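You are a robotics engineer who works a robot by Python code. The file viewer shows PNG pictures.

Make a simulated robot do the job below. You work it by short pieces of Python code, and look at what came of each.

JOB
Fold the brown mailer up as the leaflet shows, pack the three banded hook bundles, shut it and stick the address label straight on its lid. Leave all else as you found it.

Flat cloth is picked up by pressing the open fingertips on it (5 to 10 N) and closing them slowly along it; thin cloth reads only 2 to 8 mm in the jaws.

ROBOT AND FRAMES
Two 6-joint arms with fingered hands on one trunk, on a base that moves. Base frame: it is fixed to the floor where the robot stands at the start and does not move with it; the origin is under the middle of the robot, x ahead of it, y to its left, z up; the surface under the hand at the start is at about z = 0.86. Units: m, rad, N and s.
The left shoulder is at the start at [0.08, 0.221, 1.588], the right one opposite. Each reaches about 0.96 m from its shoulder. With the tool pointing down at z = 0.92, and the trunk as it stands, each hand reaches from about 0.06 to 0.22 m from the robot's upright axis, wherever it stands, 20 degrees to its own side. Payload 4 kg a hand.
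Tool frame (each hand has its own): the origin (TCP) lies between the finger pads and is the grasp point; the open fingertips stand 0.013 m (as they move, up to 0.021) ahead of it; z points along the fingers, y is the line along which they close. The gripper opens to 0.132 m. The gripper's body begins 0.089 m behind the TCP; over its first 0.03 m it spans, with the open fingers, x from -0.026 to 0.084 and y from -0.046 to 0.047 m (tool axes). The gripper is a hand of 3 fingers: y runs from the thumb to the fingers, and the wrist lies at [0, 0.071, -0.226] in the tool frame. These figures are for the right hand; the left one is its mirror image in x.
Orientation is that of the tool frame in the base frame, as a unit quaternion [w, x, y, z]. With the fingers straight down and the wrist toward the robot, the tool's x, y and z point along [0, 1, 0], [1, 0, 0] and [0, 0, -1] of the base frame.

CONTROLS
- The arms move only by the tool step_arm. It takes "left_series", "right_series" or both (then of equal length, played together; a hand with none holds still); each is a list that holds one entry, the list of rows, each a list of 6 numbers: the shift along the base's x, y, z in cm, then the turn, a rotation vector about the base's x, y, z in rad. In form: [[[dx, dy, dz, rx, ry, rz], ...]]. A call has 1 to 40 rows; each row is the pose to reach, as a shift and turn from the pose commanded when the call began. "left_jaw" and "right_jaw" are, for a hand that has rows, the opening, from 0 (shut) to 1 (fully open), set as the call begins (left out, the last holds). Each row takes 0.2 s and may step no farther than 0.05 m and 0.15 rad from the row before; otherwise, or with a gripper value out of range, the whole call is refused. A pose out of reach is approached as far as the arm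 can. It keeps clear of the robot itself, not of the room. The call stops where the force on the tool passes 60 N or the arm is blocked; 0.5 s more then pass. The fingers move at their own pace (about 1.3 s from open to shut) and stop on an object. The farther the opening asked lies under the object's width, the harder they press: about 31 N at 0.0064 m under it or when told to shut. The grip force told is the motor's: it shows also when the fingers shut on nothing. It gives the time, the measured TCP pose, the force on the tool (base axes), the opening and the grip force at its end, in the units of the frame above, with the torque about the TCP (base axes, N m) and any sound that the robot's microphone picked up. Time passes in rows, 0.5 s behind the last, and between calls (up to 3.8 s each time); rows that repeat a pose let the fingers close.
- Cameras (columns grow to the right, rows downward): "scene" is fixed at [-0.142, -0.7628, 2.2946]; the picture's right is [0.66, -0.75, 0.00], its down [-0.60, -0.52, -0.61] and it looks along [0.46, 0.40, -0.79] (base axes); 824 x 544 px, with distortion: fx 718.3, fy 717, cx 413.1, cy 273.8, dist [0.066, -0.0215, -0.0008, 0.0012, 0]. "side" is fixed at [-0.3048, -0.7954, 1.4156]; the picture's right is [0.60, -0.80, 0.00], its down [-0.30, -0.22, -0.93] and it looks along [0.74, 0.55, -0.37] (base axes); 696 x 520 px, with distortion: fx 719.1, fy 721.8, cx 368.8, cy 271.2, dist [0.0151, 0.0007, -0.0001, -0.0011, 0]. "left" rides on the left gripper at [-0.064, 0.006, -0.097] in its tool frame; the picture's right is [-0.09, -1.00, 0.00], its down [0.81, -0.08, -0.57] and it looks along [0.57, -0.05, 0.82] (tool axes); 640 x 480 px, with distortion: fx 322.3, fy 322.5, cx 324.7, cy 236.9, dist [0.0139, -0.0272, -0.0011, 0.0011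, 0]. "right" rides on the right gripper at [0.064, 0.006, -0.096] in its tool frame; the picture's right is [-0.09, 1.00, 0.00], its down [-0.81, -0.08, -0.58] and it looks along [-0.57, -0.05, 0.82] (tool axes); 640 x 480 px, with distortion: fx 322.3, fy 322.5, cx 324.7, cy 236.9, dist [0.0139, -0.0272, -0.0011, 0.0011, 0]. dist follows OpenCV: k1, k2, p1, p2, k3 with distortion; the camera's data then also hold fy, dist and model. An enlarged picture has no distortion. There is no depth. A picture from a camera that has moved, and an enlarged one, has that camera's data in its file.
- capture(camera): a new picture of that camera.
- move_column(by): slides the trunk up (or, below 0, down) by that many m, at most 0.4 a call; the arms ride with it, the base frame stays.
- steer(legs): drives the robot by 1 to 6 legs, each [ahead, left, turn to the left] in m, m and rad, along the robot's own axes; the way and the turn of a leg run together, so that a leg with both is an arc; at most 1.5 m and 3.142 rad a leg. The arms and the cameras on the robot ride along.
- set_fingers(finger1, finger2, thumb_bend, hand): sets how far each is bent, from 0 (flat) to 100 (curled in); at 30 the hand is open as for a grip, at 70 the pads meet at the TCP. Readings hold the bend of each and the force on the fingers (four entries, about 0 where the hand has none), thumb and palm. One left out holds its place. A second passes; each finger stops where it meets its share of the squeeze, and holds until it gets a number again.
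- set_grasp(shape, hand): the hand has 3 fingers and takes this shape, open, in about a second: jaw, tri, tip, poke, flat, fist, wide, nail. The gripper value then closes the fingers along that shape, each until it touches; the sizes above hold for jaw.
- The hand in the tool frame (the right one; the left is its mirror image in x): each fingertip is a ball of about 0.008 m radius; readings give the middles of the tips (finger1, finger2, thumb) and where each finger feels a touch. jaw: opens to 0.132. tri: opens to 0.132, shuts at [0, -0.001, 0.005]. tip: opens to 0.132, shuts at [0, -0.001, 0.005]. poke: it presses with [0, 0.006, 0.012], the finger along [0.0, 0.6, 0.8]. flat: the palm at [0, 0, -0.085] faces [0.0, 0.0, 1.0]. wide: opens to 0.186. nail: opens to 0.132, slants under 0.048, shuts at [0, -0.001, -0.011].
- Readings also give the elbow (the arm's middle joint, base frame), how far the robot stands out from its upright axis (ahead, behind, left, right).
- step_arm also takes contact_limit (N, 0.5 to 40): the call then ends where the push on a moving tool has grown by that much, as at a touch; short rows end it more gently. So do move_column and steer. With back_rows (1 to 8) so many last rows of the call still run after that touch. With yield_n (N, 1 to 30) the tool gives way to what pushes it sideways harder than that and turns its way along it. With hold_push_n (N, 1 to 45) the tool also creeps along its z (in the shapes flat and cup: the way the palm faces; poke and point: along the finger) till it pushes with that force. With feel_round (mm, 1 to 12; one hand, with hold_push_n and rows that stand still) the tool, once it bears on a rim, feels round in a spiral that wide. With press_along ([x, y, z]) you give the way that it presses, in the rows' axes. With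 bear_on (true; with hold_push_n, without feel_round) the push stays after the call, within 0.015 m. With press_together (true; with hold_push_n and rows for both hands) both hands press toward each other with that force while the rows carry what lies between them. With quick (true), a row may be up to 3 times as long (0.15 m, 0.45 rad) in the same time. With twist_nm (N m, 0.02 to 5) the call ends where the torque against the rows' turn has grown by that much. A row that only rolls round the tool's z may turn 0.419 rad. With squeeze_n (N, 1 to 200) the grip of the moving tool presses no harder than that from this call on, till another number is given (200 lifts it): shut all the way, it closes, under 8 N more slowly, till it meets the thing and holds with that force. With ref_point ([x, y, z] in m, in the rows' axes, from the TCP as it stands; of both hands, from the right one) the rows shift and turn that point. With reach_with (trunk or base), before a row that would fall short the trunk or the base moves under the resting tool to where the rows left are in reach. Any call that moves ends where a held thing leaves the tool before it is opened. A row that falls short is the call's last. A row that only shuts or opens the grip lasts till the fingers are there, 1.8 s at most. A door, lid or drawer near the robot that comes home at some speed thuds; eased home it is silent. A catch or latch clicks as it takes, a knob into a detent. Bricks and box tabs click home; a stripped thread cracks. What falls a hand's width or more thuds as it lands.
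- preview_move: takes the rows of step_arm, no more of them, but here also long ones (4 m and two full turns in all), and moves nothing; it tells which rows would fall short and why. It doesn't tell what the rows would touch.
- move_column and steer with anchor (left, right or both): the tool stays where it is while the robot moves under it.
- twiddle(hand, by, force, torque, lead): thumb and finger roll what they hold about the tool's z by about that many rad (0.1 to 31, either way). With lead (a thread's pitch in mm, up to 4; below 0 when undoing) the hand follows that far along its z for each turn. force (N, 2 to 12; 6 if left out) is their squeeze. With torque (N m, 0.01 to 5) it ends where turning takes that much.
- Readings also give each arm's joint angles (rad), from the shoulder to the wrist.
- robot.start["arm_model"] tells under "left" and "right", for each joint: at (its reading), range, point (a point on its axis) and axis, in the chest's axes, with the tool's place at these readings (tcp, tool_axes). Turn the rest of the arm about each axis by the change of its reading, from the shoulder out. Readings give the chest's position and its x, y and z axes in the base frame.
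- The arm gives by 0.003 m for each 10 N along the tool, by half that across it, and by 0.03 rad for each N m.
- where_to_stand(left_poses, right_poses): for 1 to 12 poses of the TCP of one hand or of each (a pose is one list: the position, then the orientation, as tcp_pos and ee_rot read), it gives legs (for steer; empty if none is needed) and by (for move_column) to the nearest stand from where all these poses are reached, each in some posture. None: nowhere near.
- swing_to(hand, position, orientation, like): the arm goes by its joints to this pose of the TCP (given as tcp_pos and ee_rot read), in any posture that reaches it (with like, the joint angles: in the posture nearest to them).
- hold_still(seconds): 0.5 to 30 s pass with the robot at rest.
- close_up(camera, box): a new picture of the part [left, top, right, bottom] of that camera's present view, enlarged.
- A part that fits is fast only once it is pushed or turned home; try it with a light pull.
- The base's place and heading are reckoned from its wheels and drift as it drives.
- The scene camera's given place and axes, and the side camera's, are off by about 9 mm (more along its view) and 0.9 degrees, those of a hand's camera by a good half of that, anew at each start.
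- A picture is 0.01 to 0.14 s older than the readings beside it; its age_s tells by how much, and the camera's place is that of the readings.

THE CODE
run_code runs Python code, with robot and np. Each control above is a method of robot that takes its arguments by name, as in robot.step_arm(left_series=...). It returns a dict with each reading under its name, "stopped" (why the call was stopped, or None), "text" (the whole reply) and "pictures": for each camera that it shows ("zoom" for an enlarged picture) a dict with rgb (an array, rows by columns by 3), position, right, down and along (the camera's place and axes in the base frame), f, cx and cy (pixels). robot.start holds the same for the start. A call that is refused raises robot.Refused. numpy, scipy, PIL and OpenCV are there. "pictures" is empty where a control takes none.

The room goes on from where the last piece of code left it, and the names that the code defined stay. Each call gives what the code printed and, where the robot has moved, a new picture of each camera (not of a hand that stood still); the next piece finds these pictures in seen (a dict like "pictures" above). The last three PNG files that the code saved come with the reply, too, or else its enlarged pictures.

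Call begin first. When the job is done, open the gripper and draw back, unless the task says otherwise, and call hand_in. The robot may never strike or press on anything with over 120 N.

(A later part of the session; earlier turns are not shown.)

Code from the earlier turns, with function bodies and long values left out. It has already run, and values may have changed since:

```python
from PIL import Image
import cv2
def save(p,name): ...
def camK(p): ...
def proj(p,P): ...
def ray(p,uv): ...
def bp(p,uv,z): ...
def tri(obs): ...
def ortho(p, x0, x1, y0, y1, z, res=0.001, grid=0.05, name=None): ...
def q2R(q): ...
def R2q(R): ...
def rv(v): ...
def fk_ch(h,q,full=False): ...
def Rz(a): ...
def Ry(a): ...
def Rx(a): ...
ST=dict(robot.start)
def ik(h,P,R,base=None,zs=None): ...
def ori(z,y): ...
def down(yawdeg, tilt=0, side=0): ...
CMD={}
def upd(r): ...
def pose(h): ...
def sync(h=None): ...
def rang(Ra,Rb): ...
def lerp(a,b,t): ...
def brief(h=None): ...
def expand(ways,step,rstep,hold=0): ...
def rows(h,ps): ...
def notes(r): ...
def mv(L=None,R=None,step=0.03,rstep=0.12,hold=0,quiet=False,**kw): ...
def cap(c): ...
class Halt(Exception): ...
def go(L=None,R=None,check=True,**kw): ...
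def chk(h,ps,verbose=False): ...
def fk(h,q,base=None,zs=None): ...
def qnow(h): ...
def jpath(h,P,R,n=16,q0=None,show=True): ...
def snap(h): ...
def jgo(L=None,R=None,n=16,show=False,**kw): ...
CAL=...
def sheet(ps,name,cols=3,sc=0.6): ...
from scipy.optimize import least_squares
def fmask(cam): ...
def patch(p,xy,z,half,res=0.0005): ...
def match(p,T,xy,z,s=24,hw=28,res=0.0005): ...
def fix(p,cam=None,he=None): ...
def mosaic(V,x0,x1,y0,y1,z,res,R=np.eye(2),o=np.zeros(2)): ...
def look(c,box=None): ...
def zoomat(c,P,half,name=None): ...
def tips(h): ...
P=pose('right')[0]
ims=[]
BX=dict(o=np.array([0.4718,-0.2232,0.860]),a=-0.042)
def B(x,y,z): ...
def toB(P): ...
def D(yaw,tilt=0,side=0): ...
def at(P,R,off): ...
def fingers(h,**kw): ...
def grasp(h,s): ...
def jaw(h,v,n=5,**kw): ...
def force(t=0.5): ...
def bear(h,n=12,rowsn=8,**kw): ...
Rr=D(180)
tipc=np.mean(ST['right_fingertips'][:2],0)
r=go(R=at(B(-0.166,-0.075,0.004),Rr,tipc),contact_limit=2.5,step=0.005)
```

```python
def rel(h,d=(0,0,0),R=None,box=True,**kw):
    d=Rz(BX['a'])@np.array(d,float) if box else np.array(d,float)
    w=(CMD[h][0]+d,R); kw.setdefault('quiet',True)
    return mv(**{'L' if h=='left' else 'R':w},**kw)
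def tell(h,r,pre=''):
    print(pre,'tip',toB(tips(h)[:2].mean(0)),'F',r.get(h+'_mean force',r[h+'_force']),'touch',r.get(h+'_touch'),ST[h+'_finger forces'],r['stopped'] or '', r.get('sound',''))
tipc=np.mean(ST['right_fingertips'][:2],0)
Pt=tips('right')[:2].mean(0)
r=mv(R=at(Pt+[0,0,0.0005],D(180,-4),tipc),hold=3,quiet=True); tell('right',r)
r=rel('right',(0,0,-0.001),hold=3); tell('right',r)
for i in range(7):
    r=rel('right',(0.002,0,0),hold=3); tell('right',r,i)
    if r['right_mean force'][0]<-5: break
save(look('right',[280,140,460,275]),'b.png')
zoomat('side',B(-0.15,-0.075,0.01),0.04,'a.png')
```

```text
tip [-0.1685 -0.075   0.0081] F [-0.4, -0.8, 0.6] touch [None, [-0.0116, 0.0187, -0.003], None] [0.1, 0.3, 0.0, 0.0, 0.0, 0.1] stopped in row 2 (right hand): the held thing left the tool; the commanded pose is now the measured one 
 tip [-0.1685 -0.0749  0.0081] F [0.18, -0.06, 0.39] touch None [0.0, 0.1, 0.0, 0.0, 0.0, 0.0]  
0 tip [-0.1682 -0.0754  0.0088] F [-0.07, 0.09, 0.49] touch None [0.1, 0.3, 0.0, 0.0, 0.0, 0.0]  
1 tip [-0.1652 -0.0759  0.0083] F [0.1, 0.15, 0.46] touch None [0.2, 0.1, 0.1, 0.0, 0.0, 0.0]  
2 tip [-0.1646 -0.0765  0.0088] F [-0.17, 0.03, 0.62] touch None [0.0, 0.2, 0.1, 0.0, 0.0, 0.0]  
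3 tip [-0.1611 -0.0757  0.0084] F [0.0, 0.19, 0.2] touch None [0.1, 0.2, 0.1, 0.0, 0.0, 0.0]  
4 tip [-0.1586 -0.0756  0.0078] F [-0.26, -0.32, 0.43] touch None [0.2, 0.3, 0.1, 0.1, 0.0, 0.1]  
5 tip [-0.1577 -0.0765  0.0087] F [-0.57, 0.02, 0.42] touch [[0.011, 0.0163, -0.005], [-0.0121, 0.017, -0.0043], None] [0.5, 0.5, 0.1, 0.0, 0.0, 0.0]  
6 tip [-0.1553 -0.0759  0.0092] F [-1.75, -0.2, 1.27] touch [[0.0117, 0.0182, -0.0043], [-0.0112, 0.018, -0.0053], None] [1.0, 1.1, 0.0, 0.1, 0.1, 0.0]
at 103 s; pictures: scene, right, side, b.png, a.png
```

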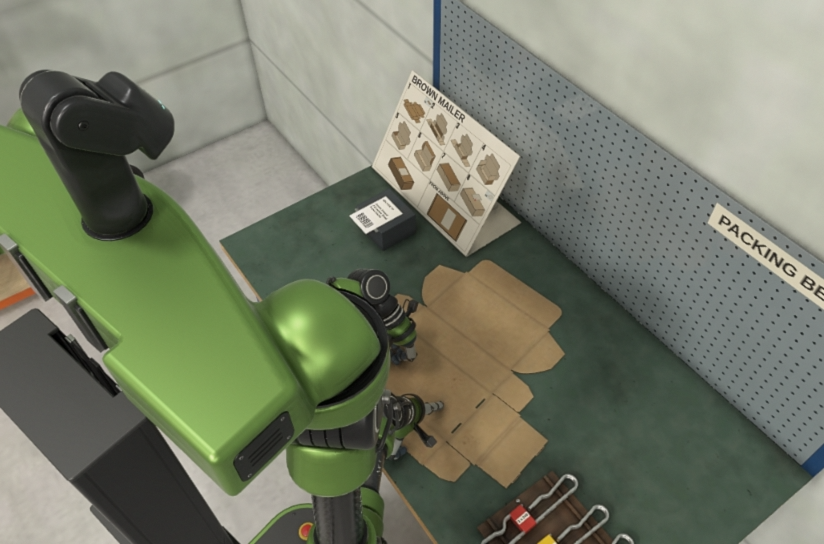

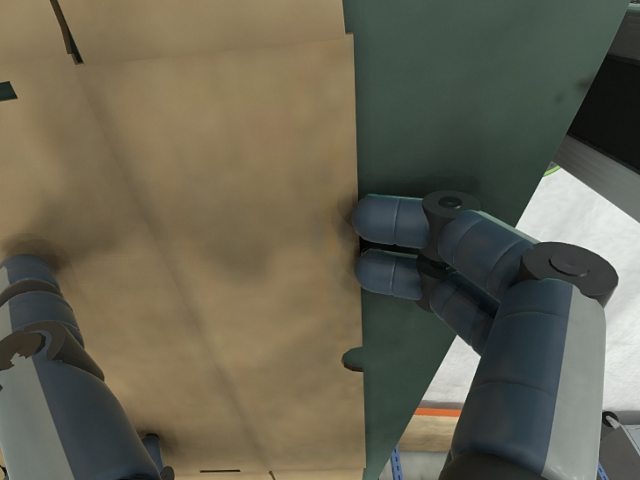

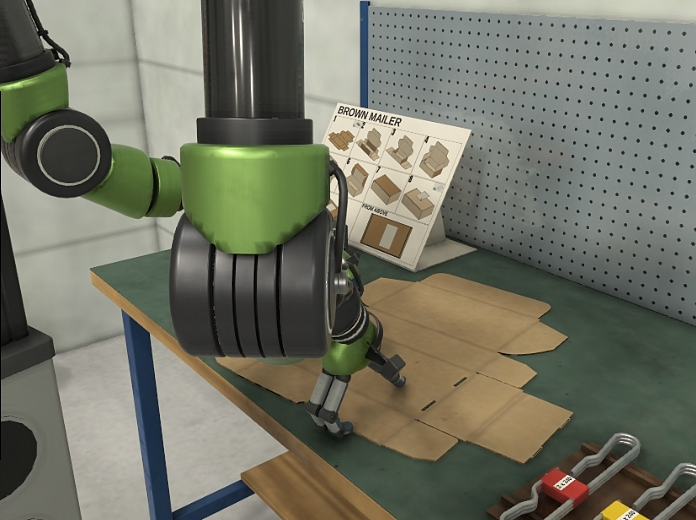

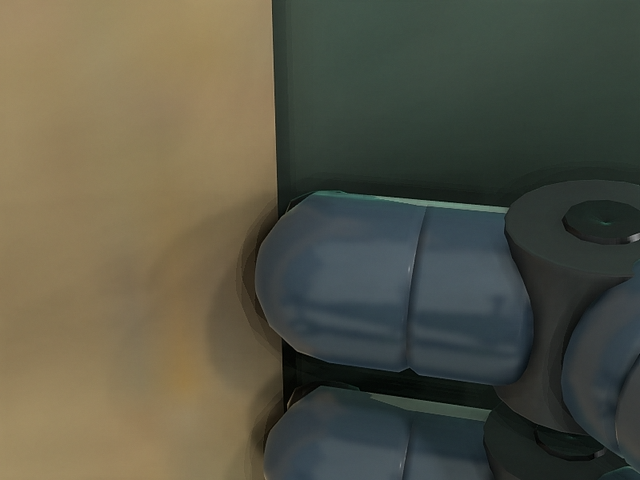

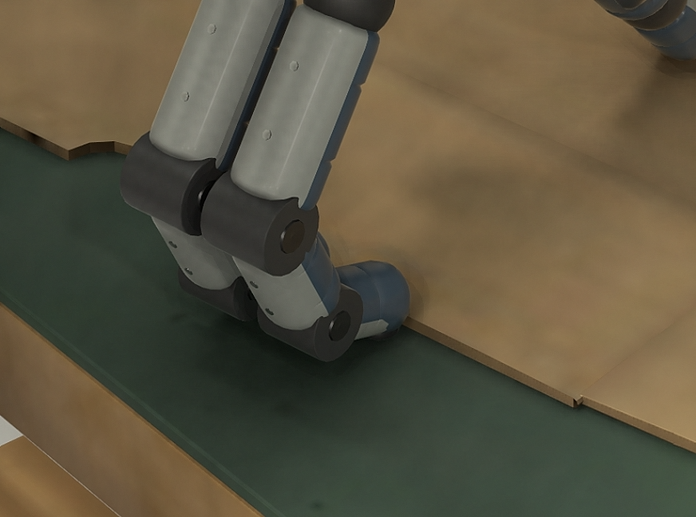

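```python
r=rel('right',(-0.004,0,0),hold=2); tell('right',r)
for i in range(4):
    r=rel('right',(0,0,-0.001),hold=3); tell('right',r,'dn')
    if r['right_mean force'][2]>3: break
for i in range(7):
    r=rel('right',(0.002,0,0),hold=3); tell('right',r,i)
    if r['right_mean force'][0]<-8: break
zoomat('side',B(-0.15,-0.075,0.01),0.04,'a.png')
for i in range(5):
    r=rel('right',(0.0003,0,0.002),hold=3); tell('right',r,'up')
save(look('right',[280,140,460,275]),'c.png')
zoomat('side',B(-0.15,-0.075,0.01),0.04,'b.png')
```

```text
tip [-0.1587 -0.0755  0.0089] F [-0.31, 0.32, 0.3] touch None [0.0, 0.1, 0.0, 0.0, 0.0, 0.0] stopped in row 3 (right hand): the held thing left the tool; the commanded pose is now the measured one 
dn tip [-0.1587 -0.0755  0.0089] F [-0.2, 0.22, 0.06] touch None [0.1, 0.1, 0.1, 0.0, 0.1, 0.0]  
dn tip [-0.1588 -0.0755  0.0085] F [-1.46, -0.49, 2.06] touch [[0.0105, 0.0182, -0.003], [-0.0116, 0.0178, -0.0029], None] [1.3, 1.2, 0.0, 0.1, 0.0, 0.1]  
dn tip [-0.1588 -0.0763  0.0073] F [-1.35, -0.52, 2.96] touch [[0.0109, 0.0183, -0.0026], [-0.0127, 0.0182, -0.0033], None] [1.6, 1.6, 0.0, 0.1, 0.1, 0.1]  
dn tip [-0.1585 -0.0763  0.0068] F [-1.43, -1.14, 5.48] touch [[0.0112, 0.018, -0.003], [-0.0118, 0.018, -0.0031], None] [2.6, 2.6, 0.0, 0.0, 0.1, 0.1]  
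0 tip [-0.1563 -0.0757  0.0071] F [-3.09, 0.05, 6.61] touch [[0.0111, 0.0187, -0.0038], [-0.0117, 0.0189, -0.0033], None] [3.6, 3.7, 0.0, 0.0, 0.1, 0.0]  
1 tip [-0.1558 -0.0742  0.0084] F [-5.4, 0.1, 6.68] touch [[0.0114, 0.0189, -0.004], [-0.0123, 0.0194, -0.0042], None] [4.4, 4.3, 0.1, 0.0, 0.0, 0.0]  
2 tip [-0.1552 -0.075   0.0073] F [-5.61, -0.03, 7.25] touch [[0.0109, 0.0184, -0.0053], [-0.0117, 0.0191, -0.0052], None] [4.4, 4.6, 0.0, 0.1, 0.1, 0.0]  
3 tip [-0.1556 -0.0748  0.0084] F [-5.95, -0.56, 7.68] touch [[0.0106, 0.0201, -0.0051], [-0.0123, 0.0198, -0.0048], None] [4.9, 5.2, 0.1, 0.1, 0.0, 0.0]  
4 tip [-0.1528 -0.0759  0.01  ] F [-7.05, -1.15, 8.33] touch [[0.0116, 0.0209, -0.0054], [-0.0118, 0.0198, -0.0046], None] [5.4, 5.7, 0.0, 0.0, 0.0, 0.0]  
5 tip [-0.1514 -0.0761  0.009 ] F [-8.5, -2.12, 8.65] touch [[0.0117, 0.0215, -0.0052], [-0.0115, 0.0206, -0.0049], None] [5.7, 6.2, 0.0, 0.0, 0.1, 0.0]  
up tip [-0.1515 -0.0758  0.0086] F [-7.28, -2.89, 6.3] touch [[0.0113, 0.0209, -0.0051], [-0.012, 0.0216, -0.0054], None] [3.8, 4.1, 0.1, 0.1, 0.1, 0.1]  
up tip [-0.1508 -0.0763  0.0092] F [-5.93, -1.51, 3.35] touch [[0.0097, 0.0225, -0.003], [-0.012, 0.0217, -0.003], None] [3.4, 3.8, 0.0, 0.0, 0.1, 0.0]  
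up tip [-0.1505 -0.0757  0.0098] F [-4.65, -1.13, 0.88] touch [[0.0079, 0.0214, -0.0023], [-0.0152, 0.022, -0.0021], None] [2.3, 2.7, 0.1, 0.1, 0.0, 0.0]  
up tip [-0.15   -0.0763  0.0106] F [-3.62, -1.24, -0.4] touch [[0.0064, 0.02, -0.0019], [-0.0169, 0.0222, -0.0019], None] [1.6, 2.1, 0.0, 0.1, 0.1, 0.0]  
up tip [-0.1491 -0.0762  0.0126] F [-3.56, -0.55, -0.98] touch [[0.0075, 0.0212, -0.0016], [-0.0151, 0.0216, -0.0023], None] [1.4, 1.9, 0.0, 0.0, 0.0, 0.0]
at 119 s; pictures: scene, right, side, a.png, c.png, b.png
```

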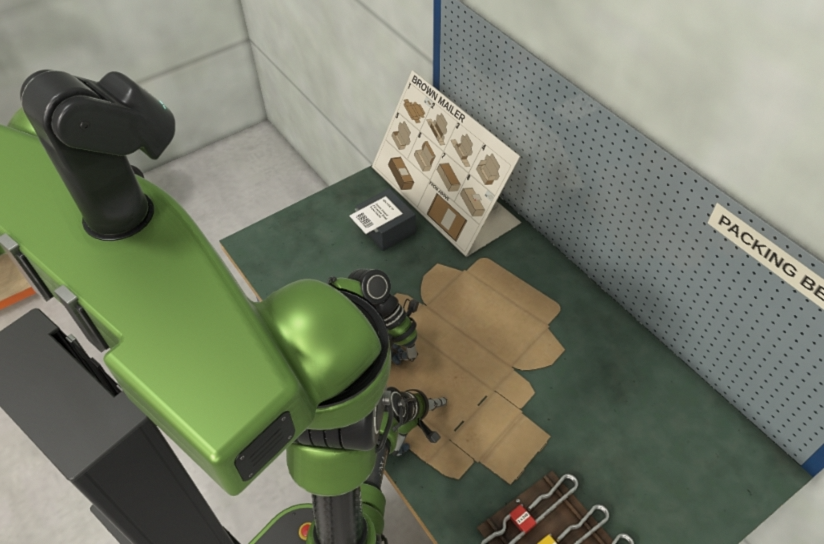

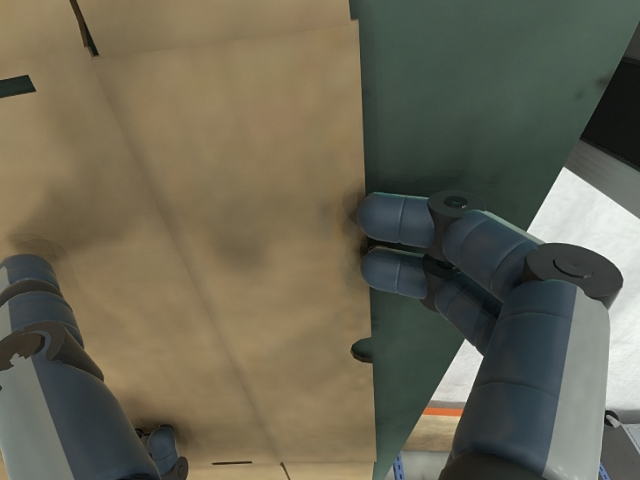

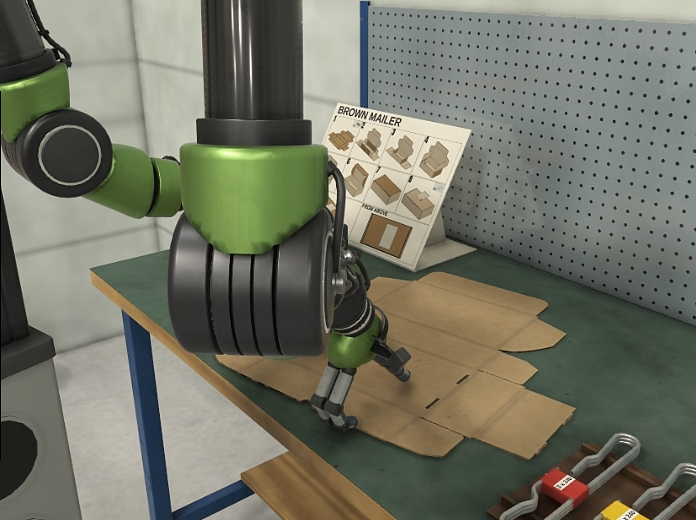

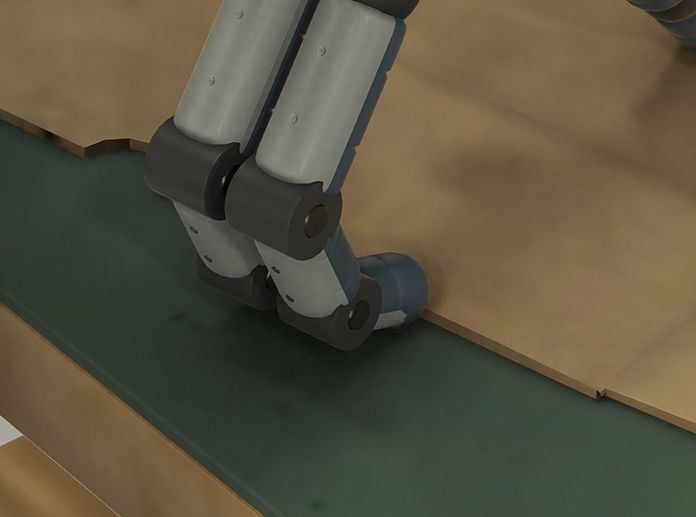

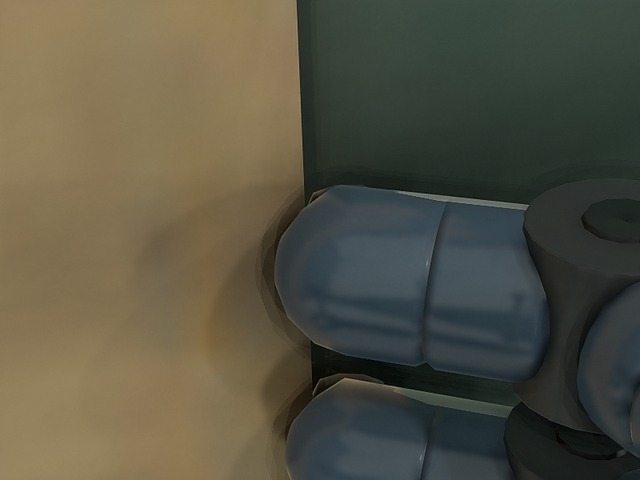

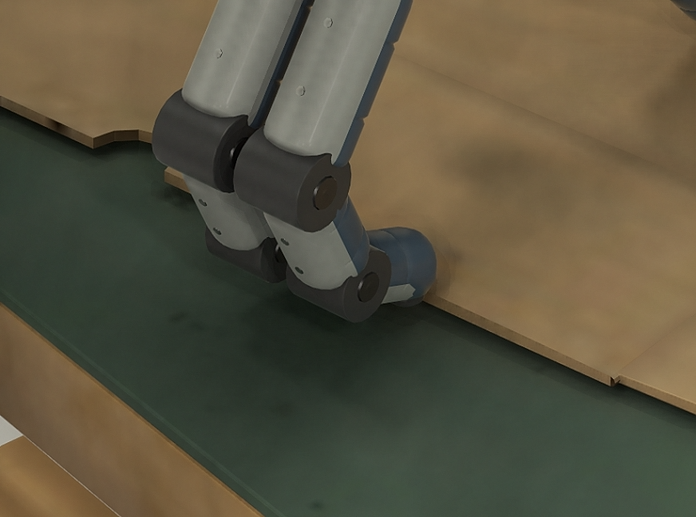

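```python
ang=3.0
for i in range(9):
    a=np.radians(ang+1.5); t=np.array([np.sin(a),0,np.cos(a)]); n=np.array([np.cos(a),0,-np.sin(a)])
    f=np.array(ST.get('right_mean force')); fr=-(f@n)
    r=rel('right',t*0.004+n*np.clip((4.0-fr)*0.0005,-0.001,0.001),hold=3); ang+=3; tell('right',r,ang)
    if np.linalg.norm(r['right_mean force'])<0.8: break
save(look('right',[280,140,460,275]),'c.png')
zoomat('side',B(-0.14,-0.075,0.02),0.08,'b.png')
```

```text
6.0 tip [-0.1447 -0.0766  0.0185] F [-0.67, -0.17, 0.12] touch None [0.0, 0.1, 0.1, 0.1, 0.0, 0.0] stopped in row 4 (right hand): the held thing left the tool; the commanded pose is now the measured one
at 120 s; pictures: scene, right, side, c.png, b.png
```

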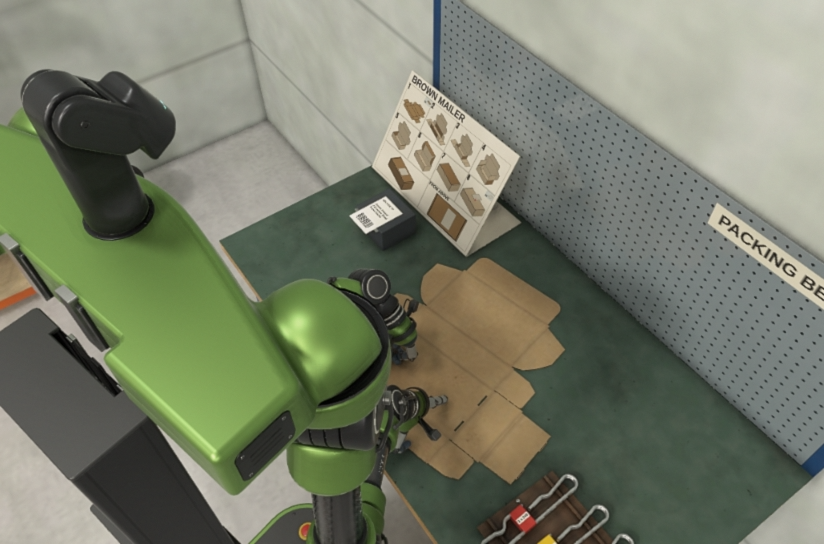

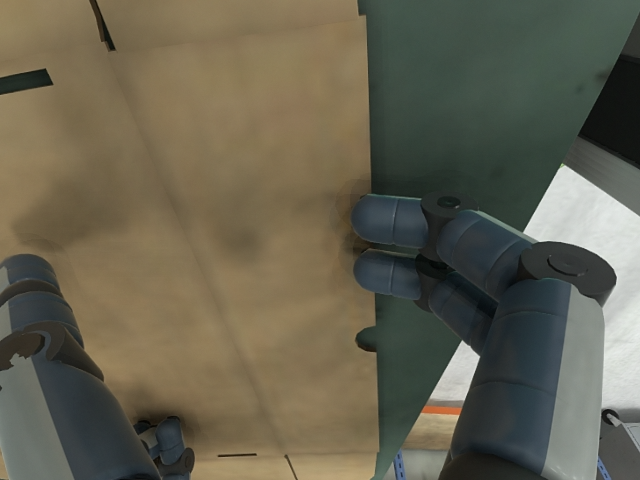

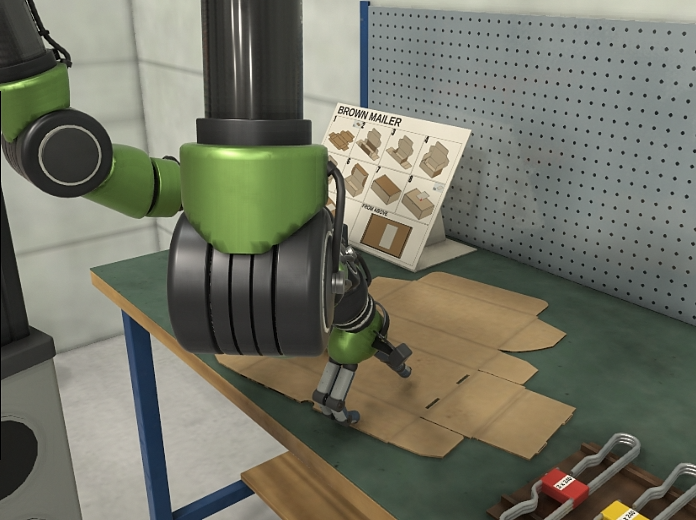

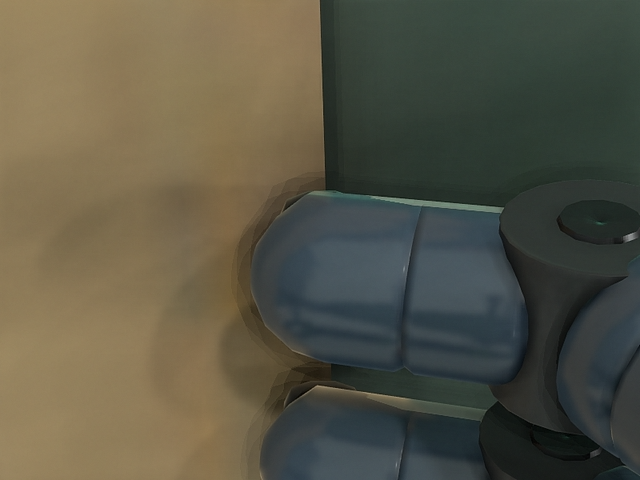

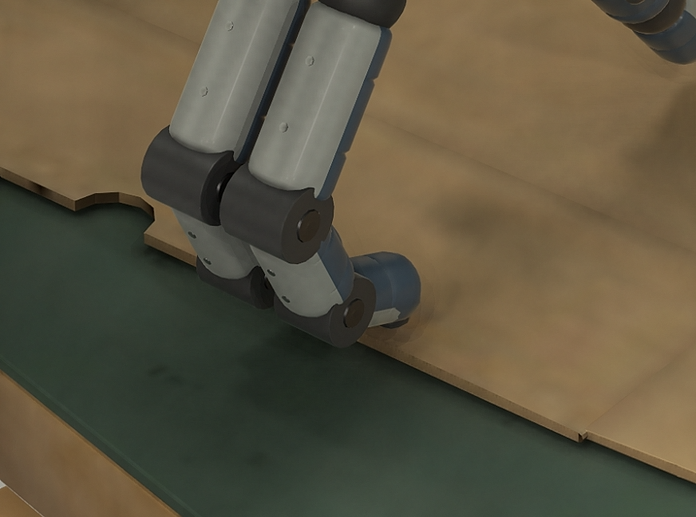

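```python
hx,hy=0.0763,0.1415
def T4(R=np.eye(3),t=(0,0,0)):
    T=np.eye(4);T[:3,:3]=R;T[:3,3]=t;return T
# each panel: parent, hinge origin in parent (x,y), outward heading in parent (deg), outline (u outward, v along hinge)
def ear(s): # s: sign of v toward the wall's top
    return [(0,s*0.0035),(0.068,s*0.0035),(0.071,s*0.007),(0.071,s*0.057),(0.047,s*0.0695),(0,s*0.0725)]
def dust(s):
    return [(0,s*0.002),(0.012,s*0.005),(0.025,s*0.012),(0.04,s*0.027),(0.054,s*0.046),(0.0655,s*0.065),(0.0655,s*0.120),(0,s*0.143)]
rect=lambda a,w:[(0,-w),(a,-w),(a,w),(0,w)]
inner=[(0,-0.0728),(0.0727,-0.0705),(0.0727,-0.055),(0.0757,-0.052),(0.0757,-0.028),(0.0727,-0.025),(0.0727,0.025),(0.0757,0.028),(0.0757,0.052),(0.0727,0.055),(0.0727,0.0705),(0,0.0728)]
PAN={'base':(None,(0,0),0,[(-hx,-hy),(hx,-hy),(hx,hy),(-hx,hy)]),
'F':('base',(-hx,0),180,[(0,-0.1385),(0.0745,-0.1385),(0.0745,-0.0105),(0.067,-0.0075),(0.064,0),(0.067,0.0075),(0.0745,0.0105),(0.0745,0.1385),(0,0.1385)]),
'K':('base',(hx,0),0,rect(0.075,0.1385)),
'eFR':('F',(0,0.138),90,ear(-1)),'eFL':('F',(0,-0.138),-90,ear(1)),
'eKL':('K',(0,0.138),90,ear(-1)),'eKR':('K',(0,-0.138),-90,ear(1)),
'sL':('base',(0,hy),90,rect(0.075,0.0775)),'tL':('sL',(0.075,0),0,rect(0.007,0.0728)),'iL':('tL',(0.007,0),0,inner),
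'sR':('base',(0,-hy),-90,rect(0.075,0.0775)),'tR':('sR',(0.075,0),0,rect(0.007,0.0728)),'iR':('tR',(0.007,0),0,inner),
'lid':('K',(0.075,0),0,rect(0.150,0.1305)),
'tuck':('lid',(0.150,0),0,[(0,-0.125),(0.048,-0.125),(0.063,-0.119),(0.070,-0.103),(0.070,0.103),(0.063,0.119),(0.048,0.125),(0,0.125)]),
'dL':('lid',(0,0.1305),90,dust(-1)),'dR':('lid',(0,-0.1305),-90,dust(1))}
M=dict(x=0.4718,y=-0.2232,a=np.degrees(-0.042),z=0.0,rx=0.0,ry=0.0,**{k:0.0 for k in PAN if k!='base'})
def frames(m):
    Fr={}
    for k,(par,o,hd,_) in PAN.items():
        if par is None: Fr[k]=T4(Rz(np.radians(m['a']))@Rx(np.radians(m['rx']))@Ry(np.radians(m['ry'])),(m['x'],m['y'],0.8615+m['z']))
        else: Fr[k]=Fr[par]@T4(Rz(np.radians(hd))@Ry(-np.radians(m[k])),(o[0],o[1],0))
    return Fr
def PP(k,u,v,w=0,m=None): return (frames(m or M)[k]@[u,v,w,1])[:3]
def outlines(m,w=0.0):
    Fr=frames(m); out={k:(np.array([[u,v,w,1] for u,v in PAN[k][3]])@Fr[k].T)[:,:3] for k in PAN}
    for i,(sx,sy) in enumerate([(1,1),(1,-1),(-1,1),(-1,-1)]):
        out['slot%d'%i]=(np.array([[sx*(0.04+a),sy*(0.1342+b),0.0015,1] for a,b in ((-.0155,-.0025),(.0155,-.0025),(.0155,.0025),(-.0155,.0025))])@Fr['base'].T)[:,:3]
    return out
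def usebox(): BX['o']=np.array([M['x'],M['y'],0.86]); BX['a']=np.radians(M['a'])
def over(p,name=None,m=None,sc=1.5,only=None):
    im=cv2.resize(np.asarray(p['rgb']).astype(np.uint8),None,fx=sc,fy=sc,interpolation=cv2.INTER_CUBIC); im2=im.copy()
    for k,O in outlines(m or M).items():
        if only and k not in only: continue
        for a,b in zip(O,np.roll(O,-1,0)):
            uv=proj(p,np.linspace(a,b,8)); uv=uv[np.abs(uv).max(1)<3000]
            if len(uv)>1: cv2.polylines(im2,[(((uv+0.5)*sc-0.5)*16).astype(np.int32)],False,(0,255,255),1,cv2.LINE_AA,4)
    im=cv2.addWeighted(im,0.4,im2,0.6,0)
    if name: Image.fromarray(im).save(name)
    return im
def edgefit(ps,free,panels=None,rng=(10,6,3),verbose=True,m=None):
    m=dict(m or M); sc={k:(0.001 if k in 'xyz' else 0.5) for k in free}
    ims=[cv2.GaussianBlur(np.asarray(p['rgb']).astype(np.float32),(0,0),0.8) for p in ps]
    smp=[]
    for k in (panels or PAN):
        O=np.array(PAN[k][3])
        for i,(a,b) in enumerate(zip(O,np.roll(O,-1,0))):
            if k=='base' or (a[0]==0 and b[0]==0): continue
            L=np.linalg.norm(b-a)
            for t in (np.arange(int(L/0.006))+0.5)/max(1,int(L/0.006)):
                q=a+(b-a)*t; hid=False
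                for c,(par,o,hd,ol) in PAN.items():
                    if par==k and abs((q-np.array(o))@[np.cos(np.radians(hd)),np.sin(np.radians(hd))])<0.001 and abs(m[c])<45: hid=True
                if not hid: smp.append((k,q,(b-a)/L))
    if not panels or 'base' in panels:
        for sx in (1,-1):
            for sy in (1,-1):
                for b in (-.0025,.0025):
                    for a in (-.01,0,.01): smp.append(('base',np.array([sx*(0.04+a),sy*(0.1342+b)]),np.array([1.,0])))
                for a in (-.0155,.0155): smp.append(('base',np.array([sx*(0.04+a),sy*0.1342]),np.array([0,1.])))
    ks=[s[0] for s in smp]; Q=np.array([[*s[1],0,1] for s in smp]); Dv=np.array([[*s[2],0,0] for s in smp])
    def pts(m):
        Fr=frames(m); T=np.array([Fr[k] for k in ks]); return np.einsum('nij,nj->ni',T,Q)[:,:3],np.einsum('nij,nj->ni',T,Dv)[:,:3]
    for R in rng:
        P,Dd=pts(m); obs=[]
        for p,im in zip(ps,ims):
            uv=proj(p,P); t=proj(p,P+Dd*0.001)-uv; t/=np.linalg.norm(t,axis=1)[:,None]+1e-9; n=np.c_[-t[:,1],t[:,0]]
            s=np.arange(-R-1,R+1.01,0.5); X=(uv[:,None]+n[:,None]*s[None,:,None]).astype(np.float32)
            v=cv2.remap(im,X[...,0],X[...,1],cv2.INTER_LINEAR); H,W=im.shape[:2]
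            card=np.clip((v[...,0]-v[...,1])/(v.sum(-1)+30)*3/0.17,0,1)*np.clip((v[...,0]-v[...,2])/(v.sum(-1)+30)*3/0.3,0,1)
            g=np.abs(card[:,4:]-card[:,:-4])+np.abs(v[:,4:,0]-v[:,:-4,0])/300*np.maximum(card[:,4:],card[:,:-4])
            j=g.argmax(1); ar=np.arange(len(j)); ok=(g[ar,j]>0.2)&(uv[:,0]>R)&(uv[:,0]<W-R)&(uv[:,1]>R)&(uv[:,1]<H-R)&(j>0)&(j<g.shape[1]-1)
            obs.append((p,ok,n[ok],X[ar,j+2][ok]))
        def f(x):
            mm=dict(m); mm.update({k:m[k]+xx*sc[k] for k,xx in zip(free,x)}); P,_=pts(mm)
            return np.concatenate([((proj(p,P[ok])-X)*n).sum(1) for p,ok,n,X in obs]+[x*0.05])
        s=least_squares(f,np.zeros(len(free)),loss='cauchy',f_scale=max(1,R/4),diff_step=None)
        m.update({k:m[k]+xx*sc[k] for k,xx in zip(free,s.x)})
    if verbose: print({k:round(float(m[k]),4 if k in 'xyz' else 1) for k in free},'n',[int(o[1].sum()) for o in obs],'med',np.median(np.abs(s.fun)).round(2))
    return m
def views(*cs): return [look(c) for c in (cs or ('side','scene','left','right'))]
ps=views(); M.update(a=-0.5,x=0.475)
M=edgefit(ps,['x','y','a','F'],rng=(14,10,6,3)); usebox()
over(ps[0],'a.png'); over(ps[3],'b.png')
```

```text
{'x': 0.4763, 'y': -0.2237, 'a': -0.8, 'F': 1.7} n [263, 233, 65, 66] med 0.38
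at 120 s; pictures: a.png, b.png
```

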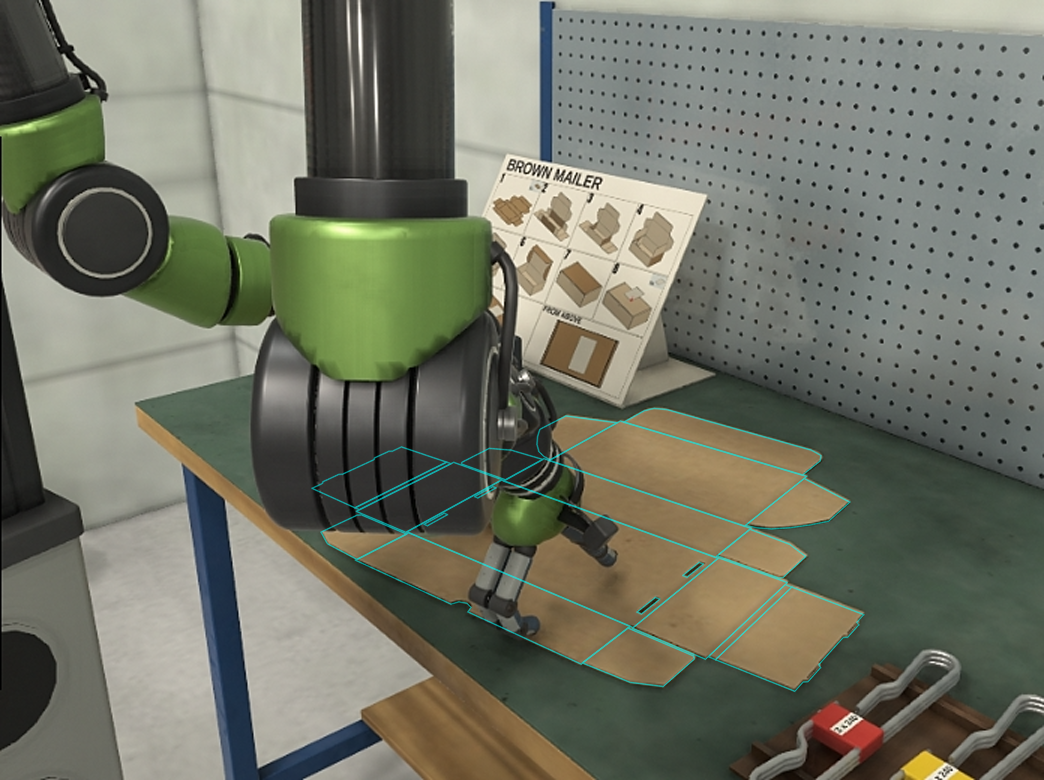

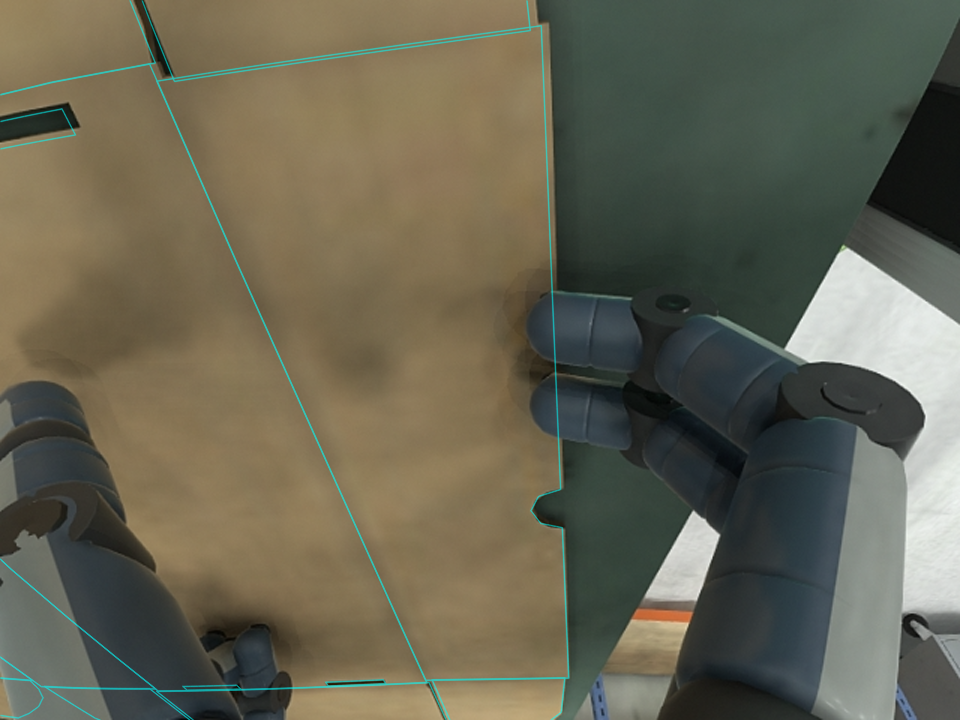

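```python
_mv0=mv
def mv(L=None,R=None,**kw):
    # go on after the harmless stop that comes when a finger loses its touch
    r=_mv0(L,R,**kw)
    return r
def relc(h,d,R=None,tries=3,**kw):
    tgt=CMD[h][0]+Rz(BX['a'])@np.array(d,float); Rt=CMD[h][1] if R is None else R; kw.setdefault('quiet',True)
    for i in range(tries):
        r=mv(**{'L' if h=='left' else 'R':(tgt,Rt)},**kw)
        if not (r['stopped'] and 'left the tool' in r['stopped']): break
    return r
def mf(h,r): return np.array(r.get(h+'_mean force',r[h+'_force']))@Rz(BX['a'])
def seat(h,fz=1.5,dz=0.001,n=14):
    for i in range(n):
        r=relc(h,(0,0,-dz),hold=2)
        if mf(h,r)[2]>fz: break
    tell(h,r,'seated'); return r
Rr=D(180,-6)
mv(R=[at(B(-0.163,-0.06,0.02),Rr,tipc),at(B(-0.163,-0.06,0.011),Rr,tipc)],quiet=True)
r=seat('right'); f0=mf('right',r)
for i in range(8):
    r=relc('right',(0.002,0,0),hold=3); tell('right',r,i)
    if mf('right',r)[0]<-4.5: break
zoomat('side',B(-0.15,-0.06,0.01),0.04,'a.png')
for i in range(6):
    r=relc('right',(0.0005,0,0.002),hold=3); tell('right',r,'up')
save(look('right',[280,140,460,275]),'c.png')
zoomat('side',B(-0.15,-0.06,0.01),0.04,'b.png')
```

```text
seated tip [-0.163  -0.0597  0.0085] F [-1.25, 0.13, 2.71] touch [[0.0121, 0.0235, -0.0035], [-0.0113, 0.0228, -0.0032], None] [1.8, 1.6, 0.0, 0.1, 0.0, 0.0]  
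0 tip [-0.1614 -0.0594  0.0078] F [-0.81, -0.1, 3.88] touch [[0.0123, 0.0222, -0.0031], [-0.0108, 0.0228, -0.0021], None] [2.0, 1.9, 0.1, 0.0, 0.0, 0.1]  
1 tip [-0.1601 -0.0588  0.0061] F [-1.05, 0.06, 3.69] touch [[0.0122, 0.0226, -0.0029], [-0.0107, 0.0233, -0.0034], None] [1.9, 1.5, 0.0, 0.1, 0.1, 0.0]  
2 tip [-0.1578 -0.0592  0.0073] F [-1.69, 0.12, 3.31] touch [[0.0124, 0.023, -0.0041], [-0.0116, 0.0222, -0.0037], None] [2.2, 1.8, 0.1, 0.1, 0.0, 0.0]  
3 tip [-0.1568 -0.0593  0.0081] F [-3.16, -0.14, 4.24] touch [[0.0115, 0.0219, -0.0033], [-0.0112, 0.0219, -0.0044], None] [3.0, 2.9, 0.1, 0.0, 0.0, 0.0]  
4 tip [-0.155  -0.058   0.0086] F [-4.61, 0.76, 5.08] touch [[0.0122, 0.0214, -0.0049], [-0.0111, 0.021, -0.0049], None] [3.9, 3.6, 0.1, 0.0, 0.0, 0.0]  
up tip [-0.1558 -0.0584  0.0081] F [-4.41, 0.55, 2.93] touch [[0.0121, 0.0203, -0.0049], [-0.0108, 0.0197, -0.0054], None] [2.6, 2.5, 0.0, 0.0, 0.0, 0.0]  
up tip [-0.1554 -0.0599  0.009 ] F [-2.91, -0.03, 0.28] touch [[0.0127, 0.0203, -0.0033], [-0.0115, 0.0199, -0.003], None] [1.6, 1.6, 0.0, 0.1, 0.0, 0.1]  
up tip [-0.1549 -0.058   0.0102] F [-2.86, -0.6, -1.28] touch [[0.0121, 0.0212, -0.0019], [-0.0112, 0.0213, -0.0024], None] [1.5, 1.5, 0.0, 0.1, 0.0, 0.1]  
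up tip [-0.1535 -0.059   0.0125] F [-3.51, -0.3, -1.0] touch [[0.011, 0.0201, -0.0026], [-0.0118, 0.0213, -0.0023], None] [1.3, 1.3, 0.1, 0.0, 0.1, 0.1]  
up tip [-0.1517 -0.0594  0.0154] F [-0.23, -0.26, 0.03] touch None [0.0, 0.0, 0.1, 0.0, 0.0, 0.0]  
up tip [-0.1524 -0.0588  0.0187] F [0.34, 0.04, -0.31] touch None [0.1, 0.0, 0.0, 0.1, 0.0, 0.0]
at 135 s; pictures: scene, right, side, a.png, c.png, b.png
```

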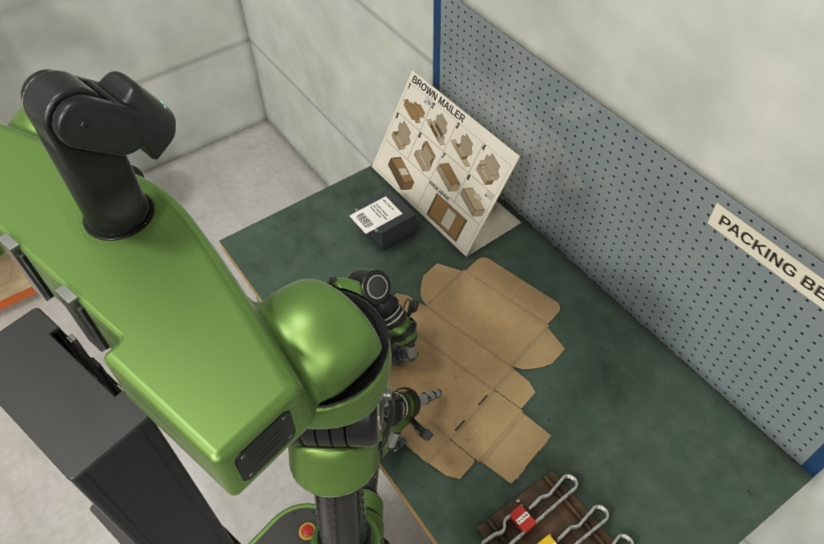

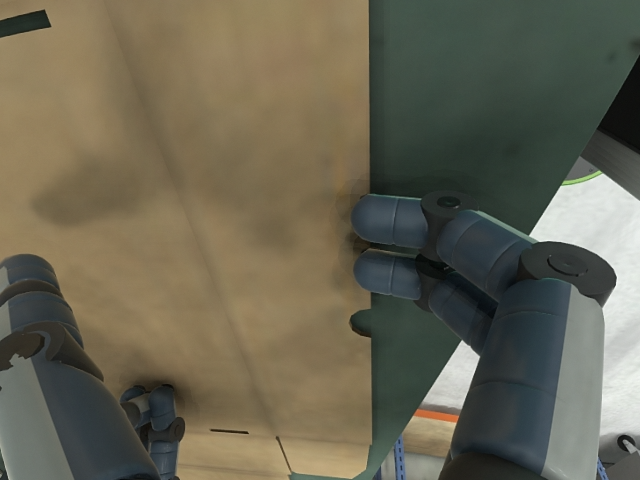

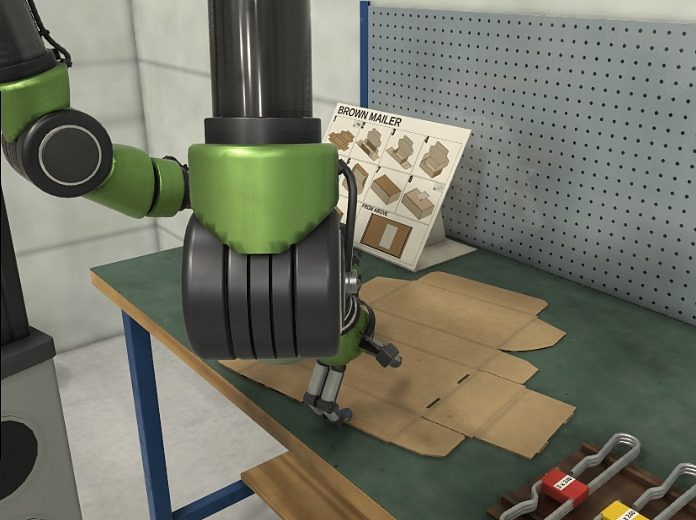

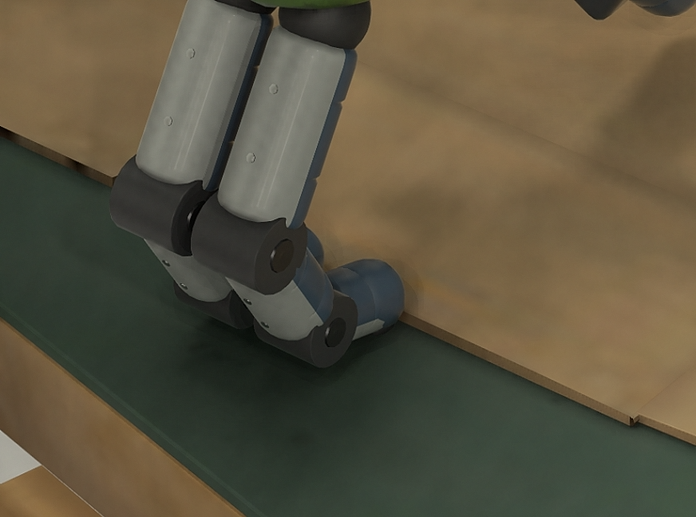

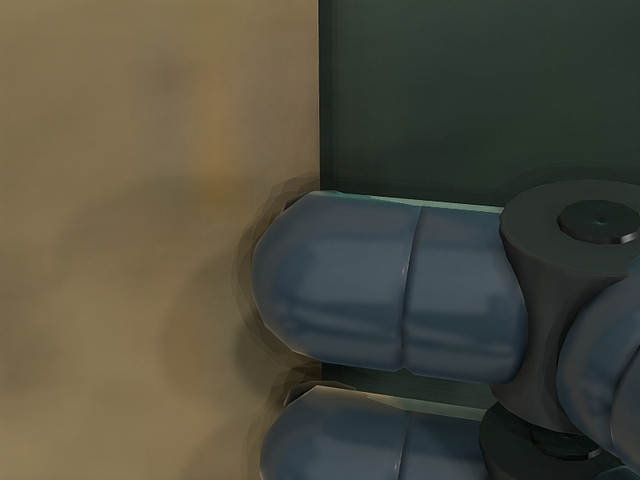

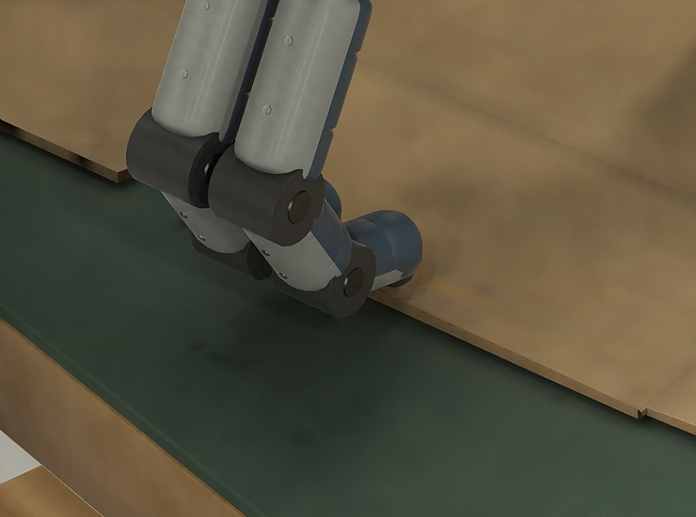

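```python
bear('left',25)
mv(R=[at(B(-0.163,-0.05,0.02),Rr,tipc),at(B(-0.163,-0.05,0.011),Rr,tipc)],quiet=True)
r=seat('right')
r=relc('right',(0.008,0,-0.001),hold=2); tell('right',r)
for i in range(5):
    r=relc('right',(0.003,0,-0.0005),hold=2); tell('right',r,i)
    if mf('right',r)[0]<-8: break
r=relc('right',(0.003,0,0.022),step=0.008,hold=2); tell('right',r,'up')
save(look('right',[280,140,460,275]),'c.png')
zoomat('side',B(-0.15,-0.06,0.01),0.04,'b.png')
```

```text
> left_mean force: [-0.39, 2.79, 22.39] | left_still pressing with: 25 | right_mean force: [0.02, -0.1, -0.11] | left joints allow a turn about the tool's z of: [5.061, -0.873]
seated tip [-0.1653 -0.0485  0.0076] F [-1.28, 0.2, 4.81] touch [[0.0118, 0.0232, -0.0028], [-0.0118, 0.0226, -0.0026], None] [2.2, 2.0, 0.1, 0.1, 0.1, 0.0]  
 tip [-0.1593 -0.049   0.0076] F [-1.84, 0.59, 5.59] touch [[0.0113, 0.0232, -0.0047], [-0.012, 0.0228, -0.0038], None] [3.2, 3.0, 0.0, 0.0, 0.0, 0.0]  
0 tip [-0.1557 -0.0502  0.0075] F [-2.7, 0.66, 5.96] touch [[0.0117, 0.0226, -0.0039], [-0.0118, 0.0227, -0.003], None] [3.6, 3.3, 0.1, 0.0, 0.0, 0.0]  
1 tip [-0.1547 -0.0494  0.0087] F [-5.98, -0.94, 9.68] touch [[0.012, 0.0228, -0.0042], [-0.012, 0.0232, -0.0036], None] [5.5, 5.3, 0.0, 0.0, 0.0, 0.0]  
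2 tip [-0.1547 -0.0492  0.0065] F [-9.59, -1.23, 12.71] touch [[0.0116, 0.0229, -0.0047], [-0.0114, 0.0229, -0.0052], None] [8.7, 8.6, 0.0, 0.0, 0.0, 0.0]  
up tip [-0.1417 -0.0494  0.0241] F [0.14, -0.03, 0.15] touch None [0.1, 0.0, 0.1, 0.0, 0.0, 0.0]
at 148 s; pictures: scene, right, side, c.png, b.png
```

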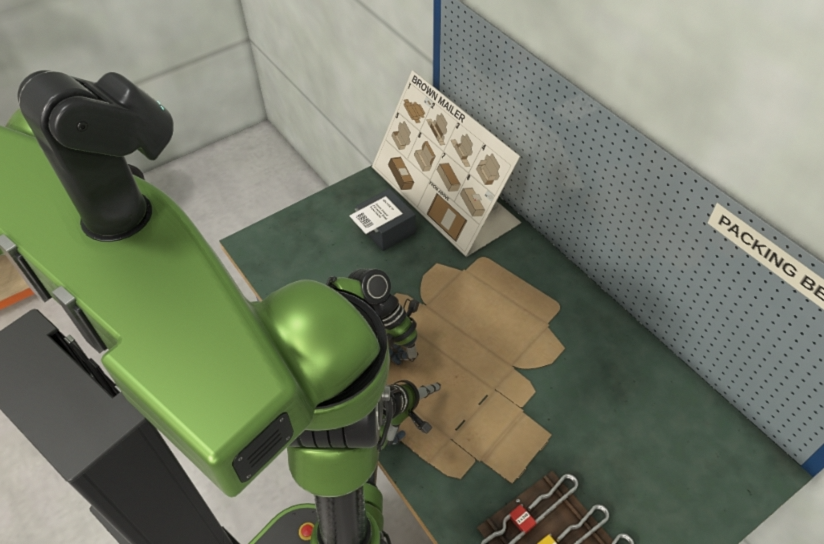

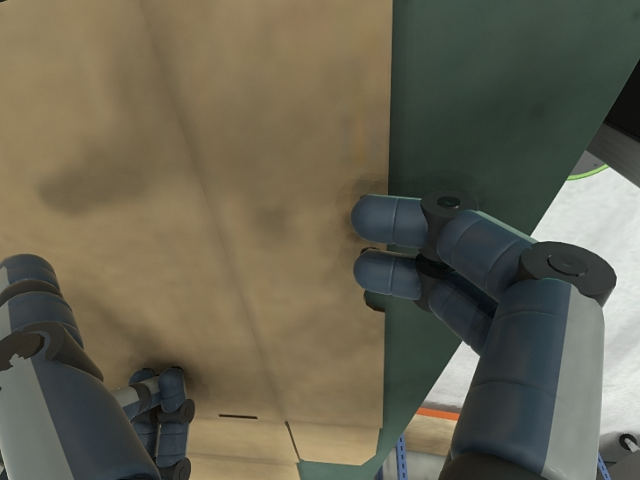

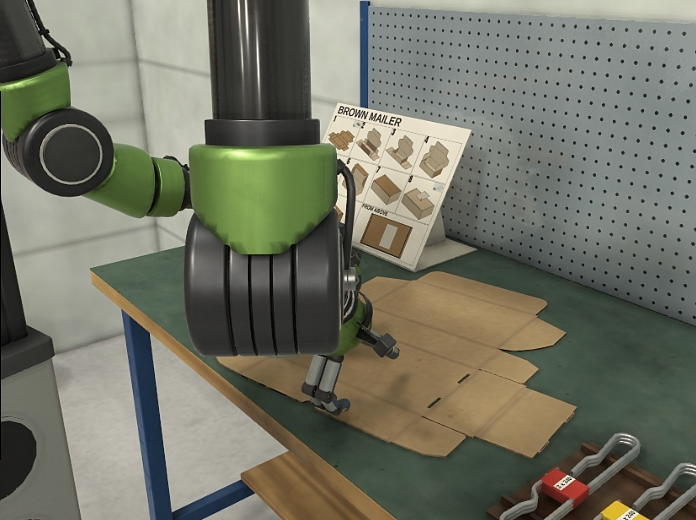

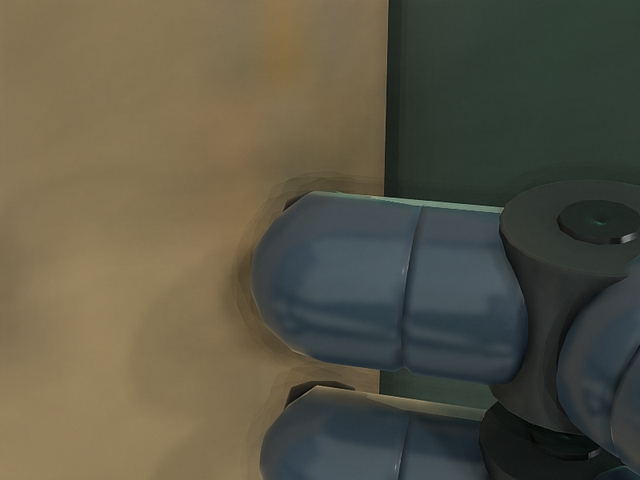

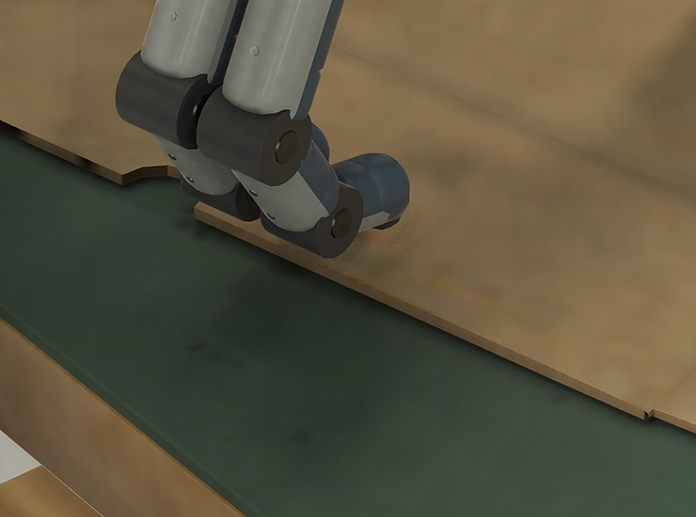

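```python
relc('right',(-0.01,-0.02,0.06)); relc('left',(0,0,0.04)); jaw('left',1.0,7)
jgo(R=([0.40,-0.50,1.02],down(130,0)),show=True)
ps=views(); M=edgefit(ps,['x','y','a','F']); usebox()
ortho(ps[2],0.2,0.55,-0.5,0.1,0.86,res=0.0006,name='a.png')
ortho(fix(CAL[15]),0.2,0.55,-0.6,0.1,0.86,res=0.0006,name='b.png')
```

```text
right tips min [ 0.2806 -0.5613  0.924 ] max [ 0.4706 -0.2978  1.01  ] q [ 0.09 -0.29  2.05 -0.49 -1.26 -2.33]
{'x': 0.4778, 'y': -0.2241, 'a': -0.3, 'F': 1.8} n [288, 211, 74, 311] med 0.49
at 157 s; pictures: scene, right, left, side, a.png, b.png
```

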